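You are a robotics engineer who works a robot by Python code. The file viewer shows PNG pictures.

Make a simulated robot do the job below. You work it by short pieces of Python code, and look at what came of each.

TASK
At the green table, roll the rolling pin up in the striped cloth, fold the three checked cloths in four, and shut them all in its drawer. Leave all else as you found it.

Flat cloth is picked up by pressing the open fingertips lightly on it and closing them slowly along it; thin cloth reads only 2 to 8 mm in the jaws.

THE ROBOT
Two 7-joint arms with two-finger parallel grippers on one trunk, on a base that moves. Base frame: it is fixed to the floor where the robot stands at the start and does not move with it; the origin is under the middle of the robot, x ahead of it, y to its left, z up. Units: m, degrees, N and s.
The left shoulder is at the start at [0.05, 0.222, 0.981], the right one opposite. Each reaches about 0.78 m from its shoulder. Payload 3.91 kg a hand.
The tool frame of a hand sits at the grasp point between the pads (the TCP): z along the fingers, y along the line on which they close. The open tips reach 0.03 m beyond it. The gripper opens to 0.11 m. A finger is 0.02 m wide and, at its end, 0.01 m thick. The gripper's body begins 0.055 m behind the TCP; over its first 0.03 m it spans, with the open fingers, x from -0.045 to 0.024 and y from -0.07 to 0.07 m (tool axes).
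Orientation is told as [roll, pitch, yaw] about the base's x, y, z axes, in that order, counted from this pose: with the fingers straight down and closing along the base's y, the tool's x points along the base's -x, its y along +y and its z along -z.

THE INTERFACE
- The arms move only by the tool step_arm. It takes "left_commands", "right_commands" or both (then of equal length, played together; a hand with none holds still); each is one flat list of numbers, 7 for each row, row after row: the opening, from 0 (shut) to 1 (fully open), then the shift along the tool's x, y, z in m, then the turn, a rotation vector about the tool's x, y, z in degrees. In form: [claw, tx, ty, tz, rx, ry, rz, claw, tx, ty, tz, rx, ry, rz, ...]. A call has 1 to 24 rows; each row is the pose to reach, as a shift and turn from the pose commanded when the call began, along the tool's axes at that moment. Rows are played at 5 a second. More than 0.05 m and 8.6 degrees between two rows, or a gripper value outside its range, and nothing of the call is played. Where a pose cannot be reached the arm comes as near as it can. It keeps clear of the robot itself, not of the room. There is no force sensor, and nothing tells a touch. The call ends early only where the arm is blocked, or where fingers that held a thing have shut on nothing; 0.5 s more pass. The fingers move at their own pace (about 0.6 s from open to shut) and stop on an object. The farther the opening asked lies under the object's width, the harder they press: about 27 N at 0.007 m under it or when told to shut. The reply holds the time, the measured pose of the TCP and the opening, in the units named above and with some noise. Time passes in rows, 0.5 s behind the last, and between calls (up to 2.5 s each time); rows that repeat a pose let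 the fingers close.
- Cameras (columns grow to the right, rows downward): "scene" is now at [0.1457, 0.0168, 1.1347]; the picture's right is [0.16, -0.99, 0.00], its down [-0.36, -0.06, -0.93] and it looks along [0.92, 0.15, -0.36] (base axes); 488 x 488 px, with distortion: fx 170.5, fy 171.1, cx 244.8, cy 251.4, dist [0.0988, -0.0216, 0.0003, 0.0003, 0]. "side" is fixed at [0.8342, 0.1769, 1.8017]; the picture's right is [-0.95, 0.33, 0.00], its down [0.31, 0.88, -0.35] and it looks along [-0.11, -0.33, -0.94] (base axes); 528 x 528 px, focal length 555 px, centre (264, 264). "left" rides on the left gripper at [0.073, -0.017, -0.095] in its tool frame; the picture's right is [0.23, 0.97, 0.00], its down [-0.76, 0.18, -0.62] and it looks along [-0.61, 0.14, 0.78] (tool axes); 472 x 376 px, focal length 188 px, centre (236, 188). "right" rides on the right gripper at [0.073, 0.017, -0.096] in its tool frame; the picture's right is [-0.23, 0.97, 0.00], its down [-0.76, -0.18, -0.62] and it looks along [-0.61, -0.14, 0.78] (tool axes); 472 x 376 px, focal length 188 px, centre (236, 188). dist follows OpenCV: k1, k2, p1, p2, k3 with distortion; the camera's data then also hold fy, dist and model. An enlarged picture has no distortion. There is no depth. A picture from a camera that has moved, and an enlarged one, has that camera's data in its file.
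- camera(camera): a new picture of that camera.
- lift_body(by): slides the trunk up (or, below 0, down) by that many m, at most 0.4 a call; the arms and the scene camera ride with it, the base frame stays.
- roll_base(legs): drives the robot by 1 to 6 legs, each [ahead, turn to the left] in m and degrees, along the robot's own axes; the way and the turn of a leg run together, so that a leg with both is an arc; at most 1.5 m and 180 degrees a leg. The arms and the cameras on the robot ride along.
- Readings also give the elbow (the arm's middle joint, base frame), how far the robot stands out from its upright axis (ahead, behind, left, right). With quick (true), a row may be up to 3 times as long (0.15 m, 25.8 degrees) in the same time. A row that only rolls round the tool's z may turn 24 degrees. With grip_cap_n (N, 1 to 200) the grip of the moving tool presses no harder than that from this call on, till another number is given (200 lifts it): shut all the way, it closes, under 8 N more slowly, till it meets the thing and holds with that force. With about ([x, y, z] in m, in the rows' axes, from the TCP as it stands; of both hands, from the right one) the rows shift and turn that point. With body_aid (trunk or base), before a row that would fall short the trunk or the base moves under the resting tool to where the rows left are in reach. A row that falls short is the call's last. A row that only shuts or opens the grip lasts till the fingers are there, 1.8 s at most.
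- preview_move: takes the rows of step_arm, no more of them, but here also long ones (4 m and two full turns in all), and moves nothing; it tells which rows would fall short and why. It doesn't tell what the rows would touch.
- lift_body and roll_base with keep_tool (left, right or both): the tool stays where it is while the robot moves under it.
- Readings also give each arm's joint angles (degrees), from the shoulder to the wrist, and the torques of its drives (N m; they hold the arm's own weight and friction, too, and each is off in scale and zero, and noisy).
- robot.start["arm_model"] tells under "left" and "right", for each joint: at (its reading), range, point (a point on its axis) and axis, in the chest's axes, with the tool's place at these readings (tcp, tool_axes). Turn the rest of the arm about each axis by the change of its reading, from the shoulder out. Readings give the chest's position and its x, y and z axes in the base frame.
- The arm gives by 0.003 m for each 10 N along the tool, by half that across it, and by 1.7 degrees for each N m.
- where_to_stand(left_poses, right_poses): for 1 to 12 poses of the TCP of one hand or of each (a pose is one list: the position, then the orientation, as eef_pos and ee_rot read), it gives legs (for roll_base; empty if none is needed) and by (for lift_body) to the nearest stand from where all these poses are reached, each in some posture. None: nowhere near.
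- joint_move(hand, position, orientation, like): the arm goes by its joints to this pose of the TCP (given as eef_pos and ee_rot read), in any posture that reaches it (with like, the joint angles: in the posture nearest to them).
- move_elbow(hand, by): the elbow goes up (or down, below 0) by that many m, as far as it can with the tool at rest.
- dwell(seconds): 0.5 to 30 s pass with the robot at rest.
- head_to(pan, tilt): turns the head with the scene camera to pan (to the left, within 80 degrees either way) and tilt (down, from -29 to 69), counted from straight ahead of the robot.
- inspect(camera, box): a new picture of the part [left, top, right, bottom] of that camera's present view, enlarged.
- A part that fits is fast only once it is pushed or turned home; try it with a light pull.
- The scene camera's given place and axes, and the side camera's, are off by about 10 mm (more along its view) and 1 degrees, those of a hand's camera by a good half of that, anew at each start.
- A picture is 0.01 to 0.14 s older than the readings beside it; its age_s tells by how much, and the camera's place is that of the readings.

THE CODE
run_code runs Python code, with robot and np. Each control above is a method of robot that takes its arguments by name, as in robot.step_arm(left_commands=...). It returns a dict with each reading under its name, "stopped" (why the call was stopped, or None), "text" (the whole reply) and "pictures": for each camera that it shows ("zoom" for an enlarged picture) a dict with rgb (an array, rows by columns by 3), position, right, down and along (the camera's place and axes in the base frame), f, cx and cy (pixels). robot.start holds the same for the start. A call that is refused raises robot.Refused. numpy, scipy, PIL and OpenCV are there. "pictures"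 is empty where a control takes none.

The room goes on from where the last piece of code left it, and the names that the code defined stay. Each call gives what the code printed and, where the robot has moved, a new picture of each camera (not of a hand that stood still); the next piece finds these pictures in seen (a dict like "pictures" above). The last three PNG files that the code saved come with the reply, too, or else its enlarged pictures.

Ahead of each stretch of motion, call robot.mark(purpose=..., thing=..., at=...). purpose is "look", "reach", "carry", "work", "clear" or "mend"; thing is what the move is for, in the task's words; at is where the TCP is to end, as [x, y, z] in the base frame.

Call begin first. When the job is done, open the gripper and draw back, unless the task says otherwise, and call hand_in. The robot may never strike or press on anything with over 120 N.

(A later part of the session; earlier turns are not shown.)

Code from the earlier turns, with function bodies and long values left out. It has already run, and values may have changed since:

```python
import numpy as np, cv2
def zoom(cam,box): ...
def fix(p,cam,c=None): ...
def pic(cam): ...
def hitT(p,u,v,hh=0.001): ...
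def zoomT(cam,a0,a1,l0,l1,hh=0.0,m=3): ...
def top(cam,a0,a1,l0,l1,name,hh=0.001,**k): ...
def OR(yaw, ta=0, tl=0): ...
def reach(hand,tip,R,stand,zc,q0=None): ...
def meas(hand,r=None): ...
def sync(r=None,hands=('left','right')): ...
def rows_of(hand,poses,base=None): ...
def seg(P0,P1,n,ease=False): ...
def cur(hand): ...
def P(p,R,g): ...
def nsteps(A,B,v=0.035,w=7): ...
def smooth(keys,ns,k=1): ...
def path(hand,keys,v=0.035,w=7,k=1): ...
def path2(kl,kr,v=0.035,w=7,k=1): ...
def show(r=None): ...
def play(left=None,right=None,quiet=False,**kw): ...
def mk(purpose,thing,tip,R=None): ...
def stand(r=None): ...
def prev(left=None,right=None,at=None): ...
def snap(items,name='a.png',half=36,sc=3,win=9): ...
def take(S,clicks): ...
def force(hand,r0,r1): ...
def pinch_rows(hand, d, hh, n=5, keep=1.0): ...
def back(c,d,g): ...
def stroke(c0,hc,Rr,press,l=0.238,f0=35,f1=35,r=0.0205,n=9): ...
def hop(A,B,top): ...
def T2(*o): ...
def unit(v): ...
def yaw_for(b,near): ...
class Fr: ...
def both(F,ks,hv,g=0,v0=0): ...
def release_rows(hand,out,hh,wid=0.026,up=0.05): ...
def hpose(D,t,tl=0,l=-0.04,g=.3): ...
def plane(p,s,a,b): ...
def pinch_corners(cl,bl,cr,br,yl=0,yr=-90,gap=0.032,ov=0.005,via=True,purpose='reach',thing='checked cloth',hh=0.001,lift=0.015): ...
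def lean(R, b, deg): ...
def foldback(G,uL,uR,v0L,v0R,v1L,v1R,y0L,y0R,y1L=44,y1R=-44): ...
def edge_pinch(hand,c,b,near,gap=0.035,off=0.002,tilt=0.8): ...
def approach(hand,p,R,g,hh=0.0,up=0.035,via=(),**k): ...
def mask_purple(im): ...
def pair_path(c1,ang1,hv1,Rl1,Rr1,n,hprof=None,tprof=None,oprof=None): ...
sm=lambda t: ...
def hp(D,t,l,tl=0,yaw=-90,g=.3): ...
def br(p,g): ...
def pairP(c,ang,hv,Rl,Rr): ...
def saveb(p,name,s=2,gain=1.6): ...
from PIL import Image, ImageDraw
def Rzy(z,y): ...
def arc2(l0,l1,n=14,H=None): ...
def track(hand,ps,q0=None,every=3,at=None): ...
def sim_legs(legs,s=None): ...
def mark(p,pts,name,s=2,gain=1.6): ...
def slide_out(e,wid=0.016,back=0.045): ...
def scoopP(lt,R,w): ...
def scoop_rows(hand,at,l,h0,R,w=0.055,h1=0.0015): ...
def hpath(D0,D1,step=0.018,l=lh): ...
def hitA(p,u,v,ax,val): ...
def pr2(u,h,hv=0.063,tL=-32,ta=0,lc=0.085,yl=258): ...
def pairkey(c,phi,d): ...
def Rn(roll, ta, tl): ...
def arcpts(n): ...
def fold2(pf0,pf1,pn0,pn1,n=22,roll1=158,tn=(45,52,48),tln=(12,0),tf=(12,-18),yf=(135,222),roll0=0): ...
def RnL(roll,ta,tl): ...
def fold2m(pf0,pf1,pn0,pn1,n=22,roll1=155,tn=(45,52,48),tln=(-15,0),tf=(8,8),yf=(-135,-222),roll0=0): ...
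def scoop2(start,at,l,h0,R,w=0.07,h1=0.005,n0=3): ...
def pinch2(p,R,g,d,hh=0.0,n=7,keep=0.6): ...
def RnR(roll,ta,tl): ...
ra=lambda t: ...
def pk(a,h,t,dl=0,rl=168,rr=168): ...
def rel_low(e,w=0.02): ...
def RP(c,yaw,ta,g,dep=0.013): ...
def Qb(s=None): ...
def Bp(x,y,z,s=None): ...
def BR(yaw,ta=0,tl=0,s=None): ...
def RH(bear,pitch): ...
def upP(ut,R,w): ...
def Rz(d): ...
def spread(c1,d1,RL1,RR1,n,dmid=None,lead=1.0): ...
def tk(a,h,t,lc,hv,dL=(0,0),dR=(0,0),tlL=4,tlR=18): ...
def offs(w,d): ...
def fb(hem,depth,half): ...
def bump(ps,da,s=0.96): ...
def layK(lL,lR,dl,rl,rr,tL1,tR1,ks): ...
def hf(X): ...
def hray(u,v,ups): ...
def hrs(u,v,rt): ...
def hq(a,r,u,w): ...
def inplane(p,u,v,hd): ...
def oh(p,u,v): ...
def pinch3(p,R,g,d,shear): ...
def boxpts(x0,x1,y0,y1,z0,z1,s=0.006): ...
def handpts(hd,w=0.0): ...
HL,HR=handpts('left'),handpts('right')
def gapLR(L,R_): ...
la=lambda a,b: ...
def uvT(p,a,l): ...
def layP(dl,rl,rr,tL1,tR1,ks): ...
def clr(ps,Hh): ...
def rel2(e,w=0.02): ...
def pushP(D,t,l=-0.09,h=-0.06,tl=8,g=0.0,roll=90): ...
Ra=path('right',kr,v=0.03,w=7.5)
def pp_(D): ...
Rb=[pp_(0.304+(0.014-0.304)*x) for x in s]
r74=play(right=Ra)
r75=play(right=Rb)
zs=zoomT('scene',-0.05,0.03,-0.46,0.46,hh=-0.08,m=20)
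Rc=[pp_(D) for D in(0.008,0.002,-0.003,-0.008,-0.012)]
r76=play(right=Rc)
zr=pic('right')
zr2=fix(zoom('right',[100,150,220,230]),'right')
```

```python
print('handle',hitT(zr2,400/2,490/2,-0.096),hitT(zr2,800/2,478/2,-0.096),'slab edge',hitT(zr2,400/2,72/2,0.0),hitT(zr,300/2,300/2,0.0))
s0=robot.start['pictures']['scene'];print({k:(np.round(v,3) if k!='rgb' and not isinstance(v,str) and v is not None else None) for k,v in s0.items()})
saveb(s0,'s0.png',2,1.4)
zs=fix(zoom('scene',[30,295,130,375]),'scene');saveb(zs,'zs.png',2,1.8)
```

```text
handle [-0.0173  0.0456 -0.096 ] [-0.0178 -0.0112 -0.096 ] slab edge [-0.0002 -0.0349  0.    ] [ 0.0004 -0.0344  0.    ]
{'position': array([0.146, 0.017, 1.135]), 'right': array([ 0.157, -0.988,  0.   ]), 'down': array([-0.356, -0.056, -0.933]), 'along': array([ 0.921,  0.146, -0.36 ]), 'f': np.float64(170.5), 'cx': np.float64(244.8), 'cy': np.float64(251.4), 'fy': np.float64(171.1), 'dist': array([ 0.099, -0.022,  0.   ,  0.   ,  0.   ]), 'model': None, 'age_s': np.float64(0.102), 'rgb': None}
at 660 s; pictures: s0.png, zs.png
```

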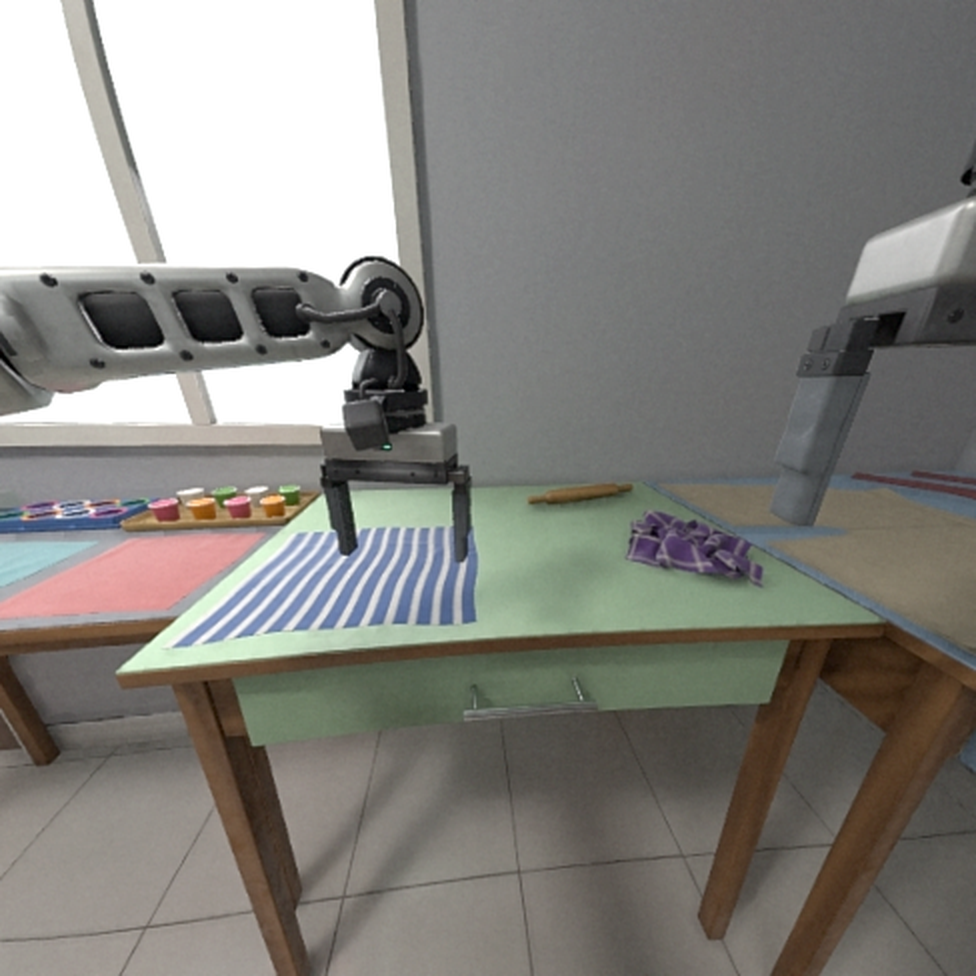

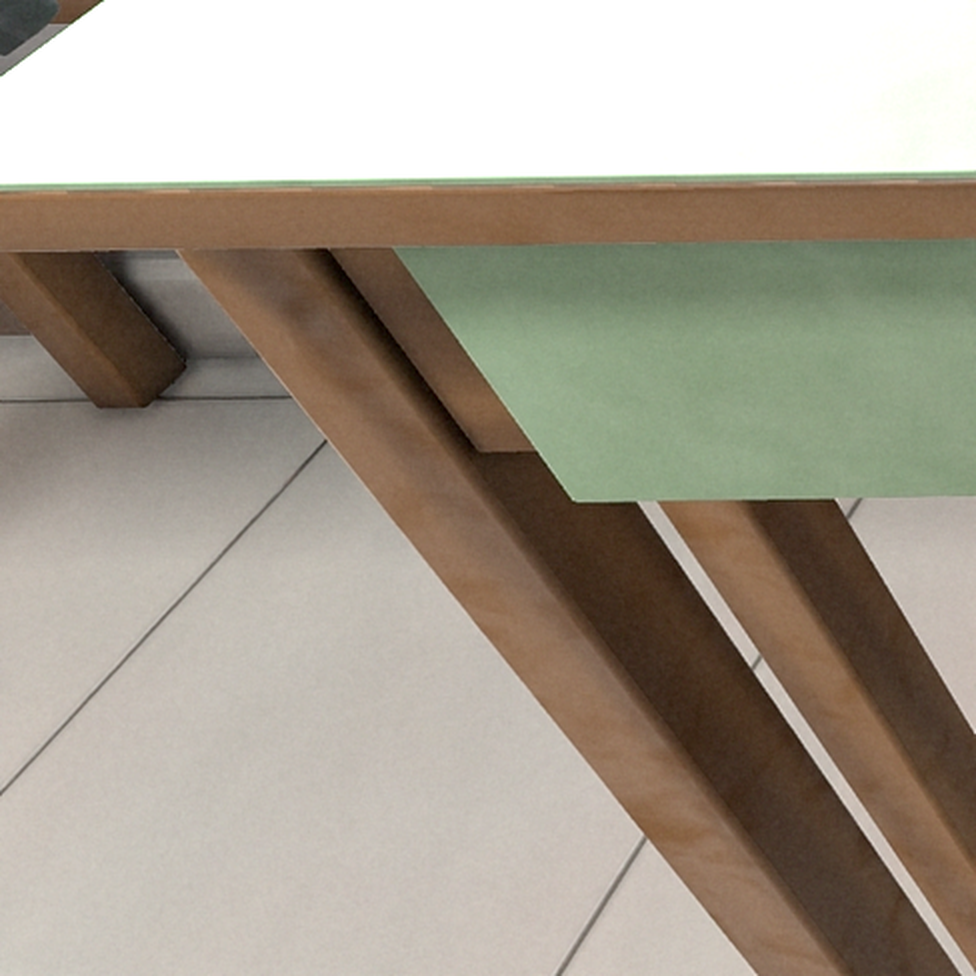

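```python
e=cur('right');z=e[1][:,2]
R_=[P(e[0]+[-0.012,0,0],e[1],0),P(e[0]+[-0.026,0,0.006],e[1],0)]
k=[R_[-1],P((-0.06,-0.075,-0.015),RnR(90,40,10),0.3),P((-0.10,-0.13,0.08),RnR(90,26,10),1.0)]
R_+=smooth(k,[3,5])
X=[q[0]+HR@q[1].T for q in R_];print([round(float(np.hypot(np.maximum(0,-x[:,0]),np.maximum(0,np.abs(x[:,2]+0.01)-0.01)).min()),3) for x in X])
t=prev(right=R_)
if 'every row' in t:
    mk('clear','drawer',R_[-1][0],R_[-1][1])
    r77=play(right=R_)
    zs=zoomT('scene',-0.05,0.03,-0.46,0.46,hh=-0.08,m=25);saveb(zs,'zs.png',2,1.5)
    zl=pic('left');saveb(zl,'zl.png',2,1.2)
```

```text
[0.015, 0.02, 0.022, 0.032, 0.048, 0.059, 0.072, 0.087, 0.104, 0.122]
every row is in reach
left tip [-0.1302  0.2899  0.1094] err mm [-0.2 -0.1 -0.6] deg 0.2 w 0.1098 q [ 50 104 -36 126 -79  79  86] tq [3.46, 8.34, 4.81, -1.25, -0.11, -0.39, -0.08]
right tip [-0.0995 -0.1304  0.0805] err mm [ 0.5 -0.4  0.5] deg 0.2 w 0.1102 q [  93   30  -81  131 -109   91   98] tq [11.27, -0.6, 4.81, -0.83, -0.43, 0.07, 0.12]
t 662.2 stopped None chest [0.0639, -0.1901, 1.0444]
at 662 s; pictures: scene, right, side, zs.png, zl.png
```

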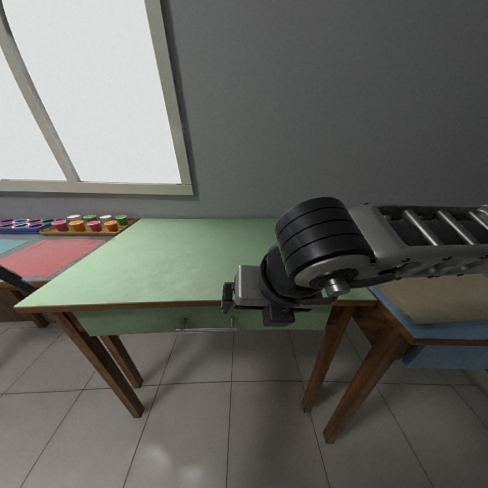

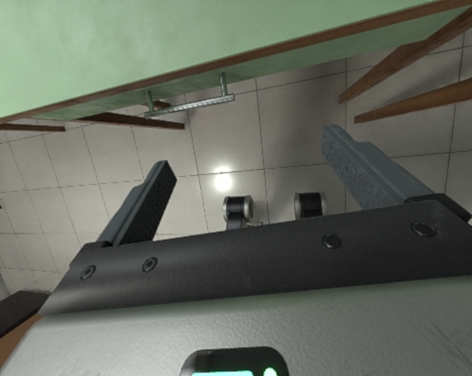

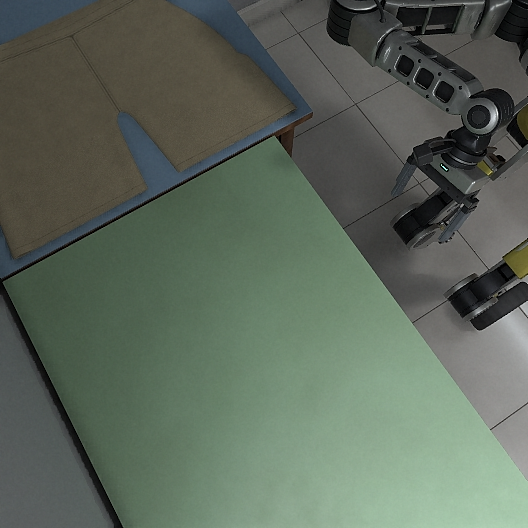

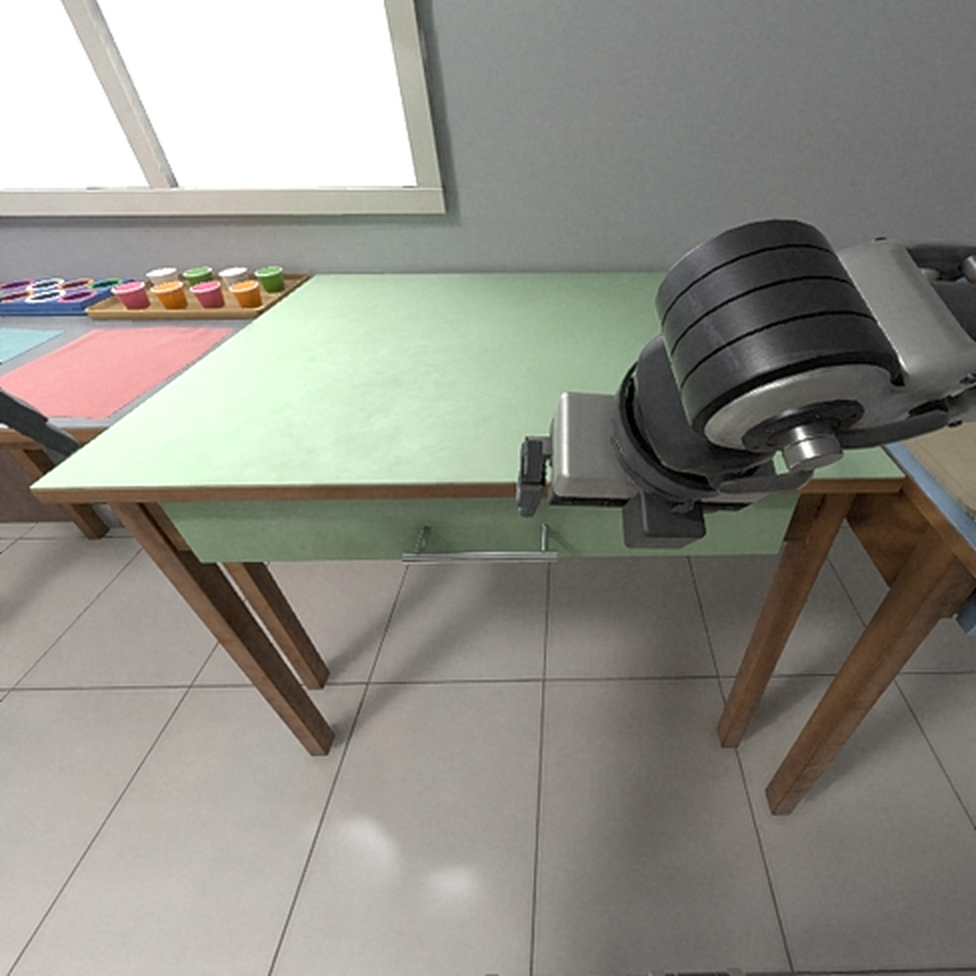

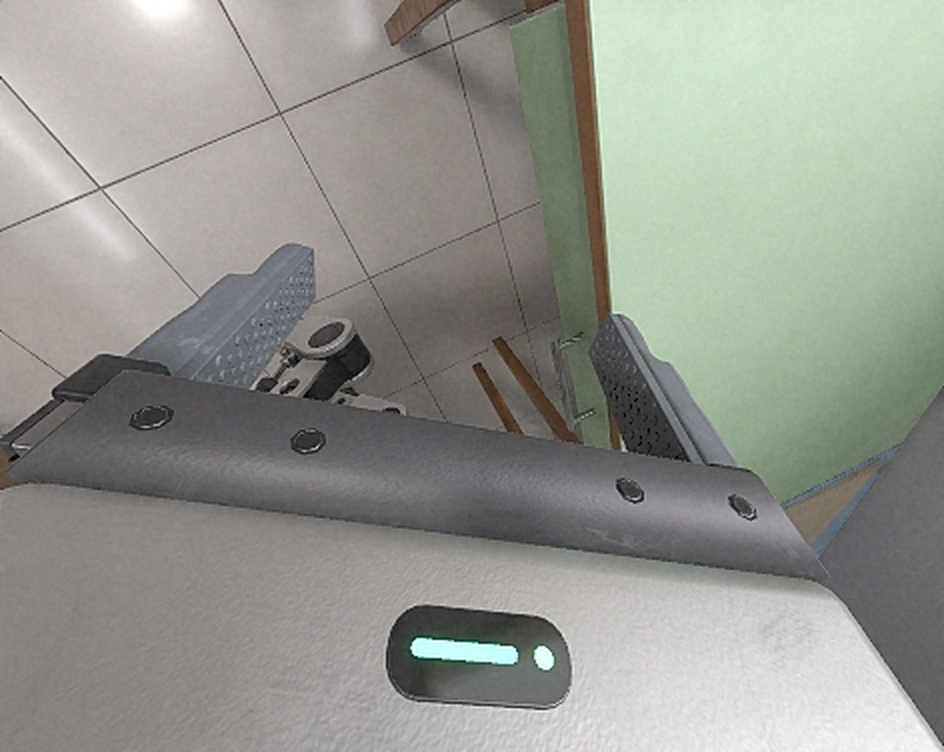

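```python
zr=fix(zoom('right',[135,65,245,135]),'right');saveb(zr,'zr.png',2,1.5)
pr=pic('right');print('handle',hitT(pr,190,106,-0.096),hitT(pr,145,114,-0.096),hitT(pr,235,97.5,-0.096))
a0=robot.start['pictures']['side']['rgb'];a1=pic('side')['rgb']
Image.fromarray(np.clip(np.hstack([a0,a1])*1.4,0,255).astype(np.uint8)).save('cmp.png')
```

```text
handle [-0.0166 -0.0079 -0.096 ] [-0.0147  0.084  -0.096 ] [-0.0175 -0.0875 -0.096 ]
at 662 s; pictures: zr.png, cmp.png
```

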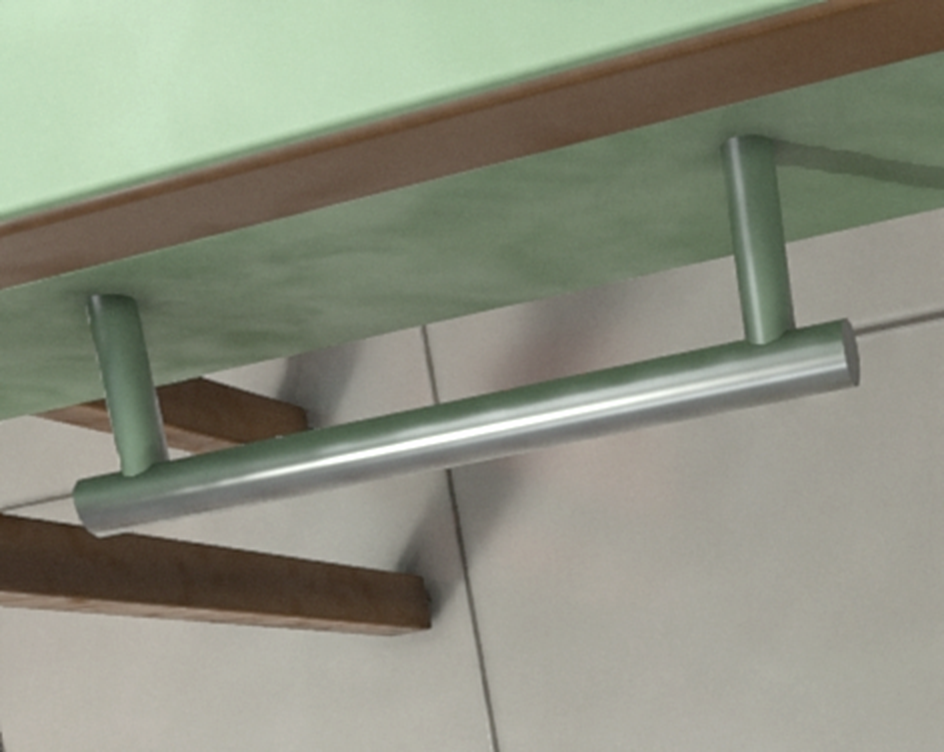

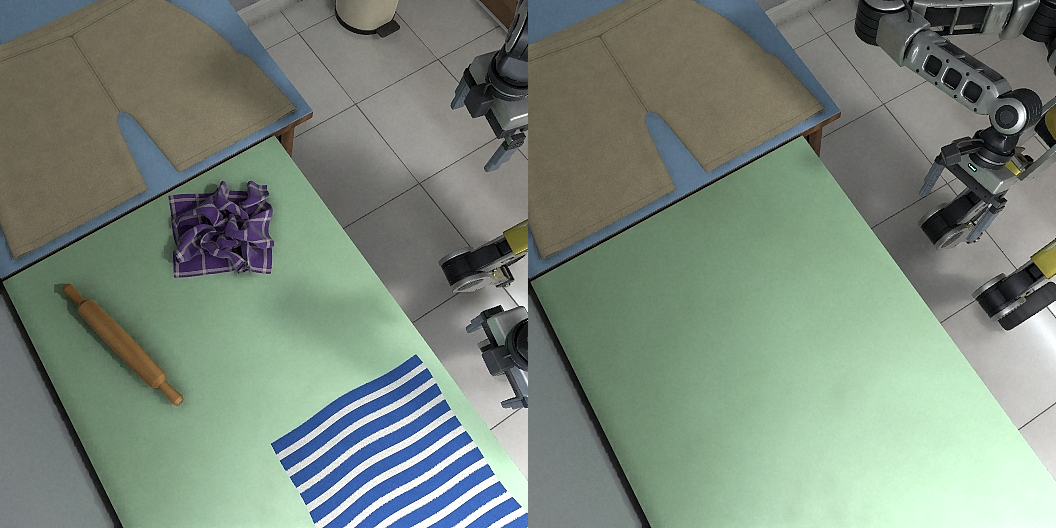

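Request:
hand_in()

```text
Handed in.
```

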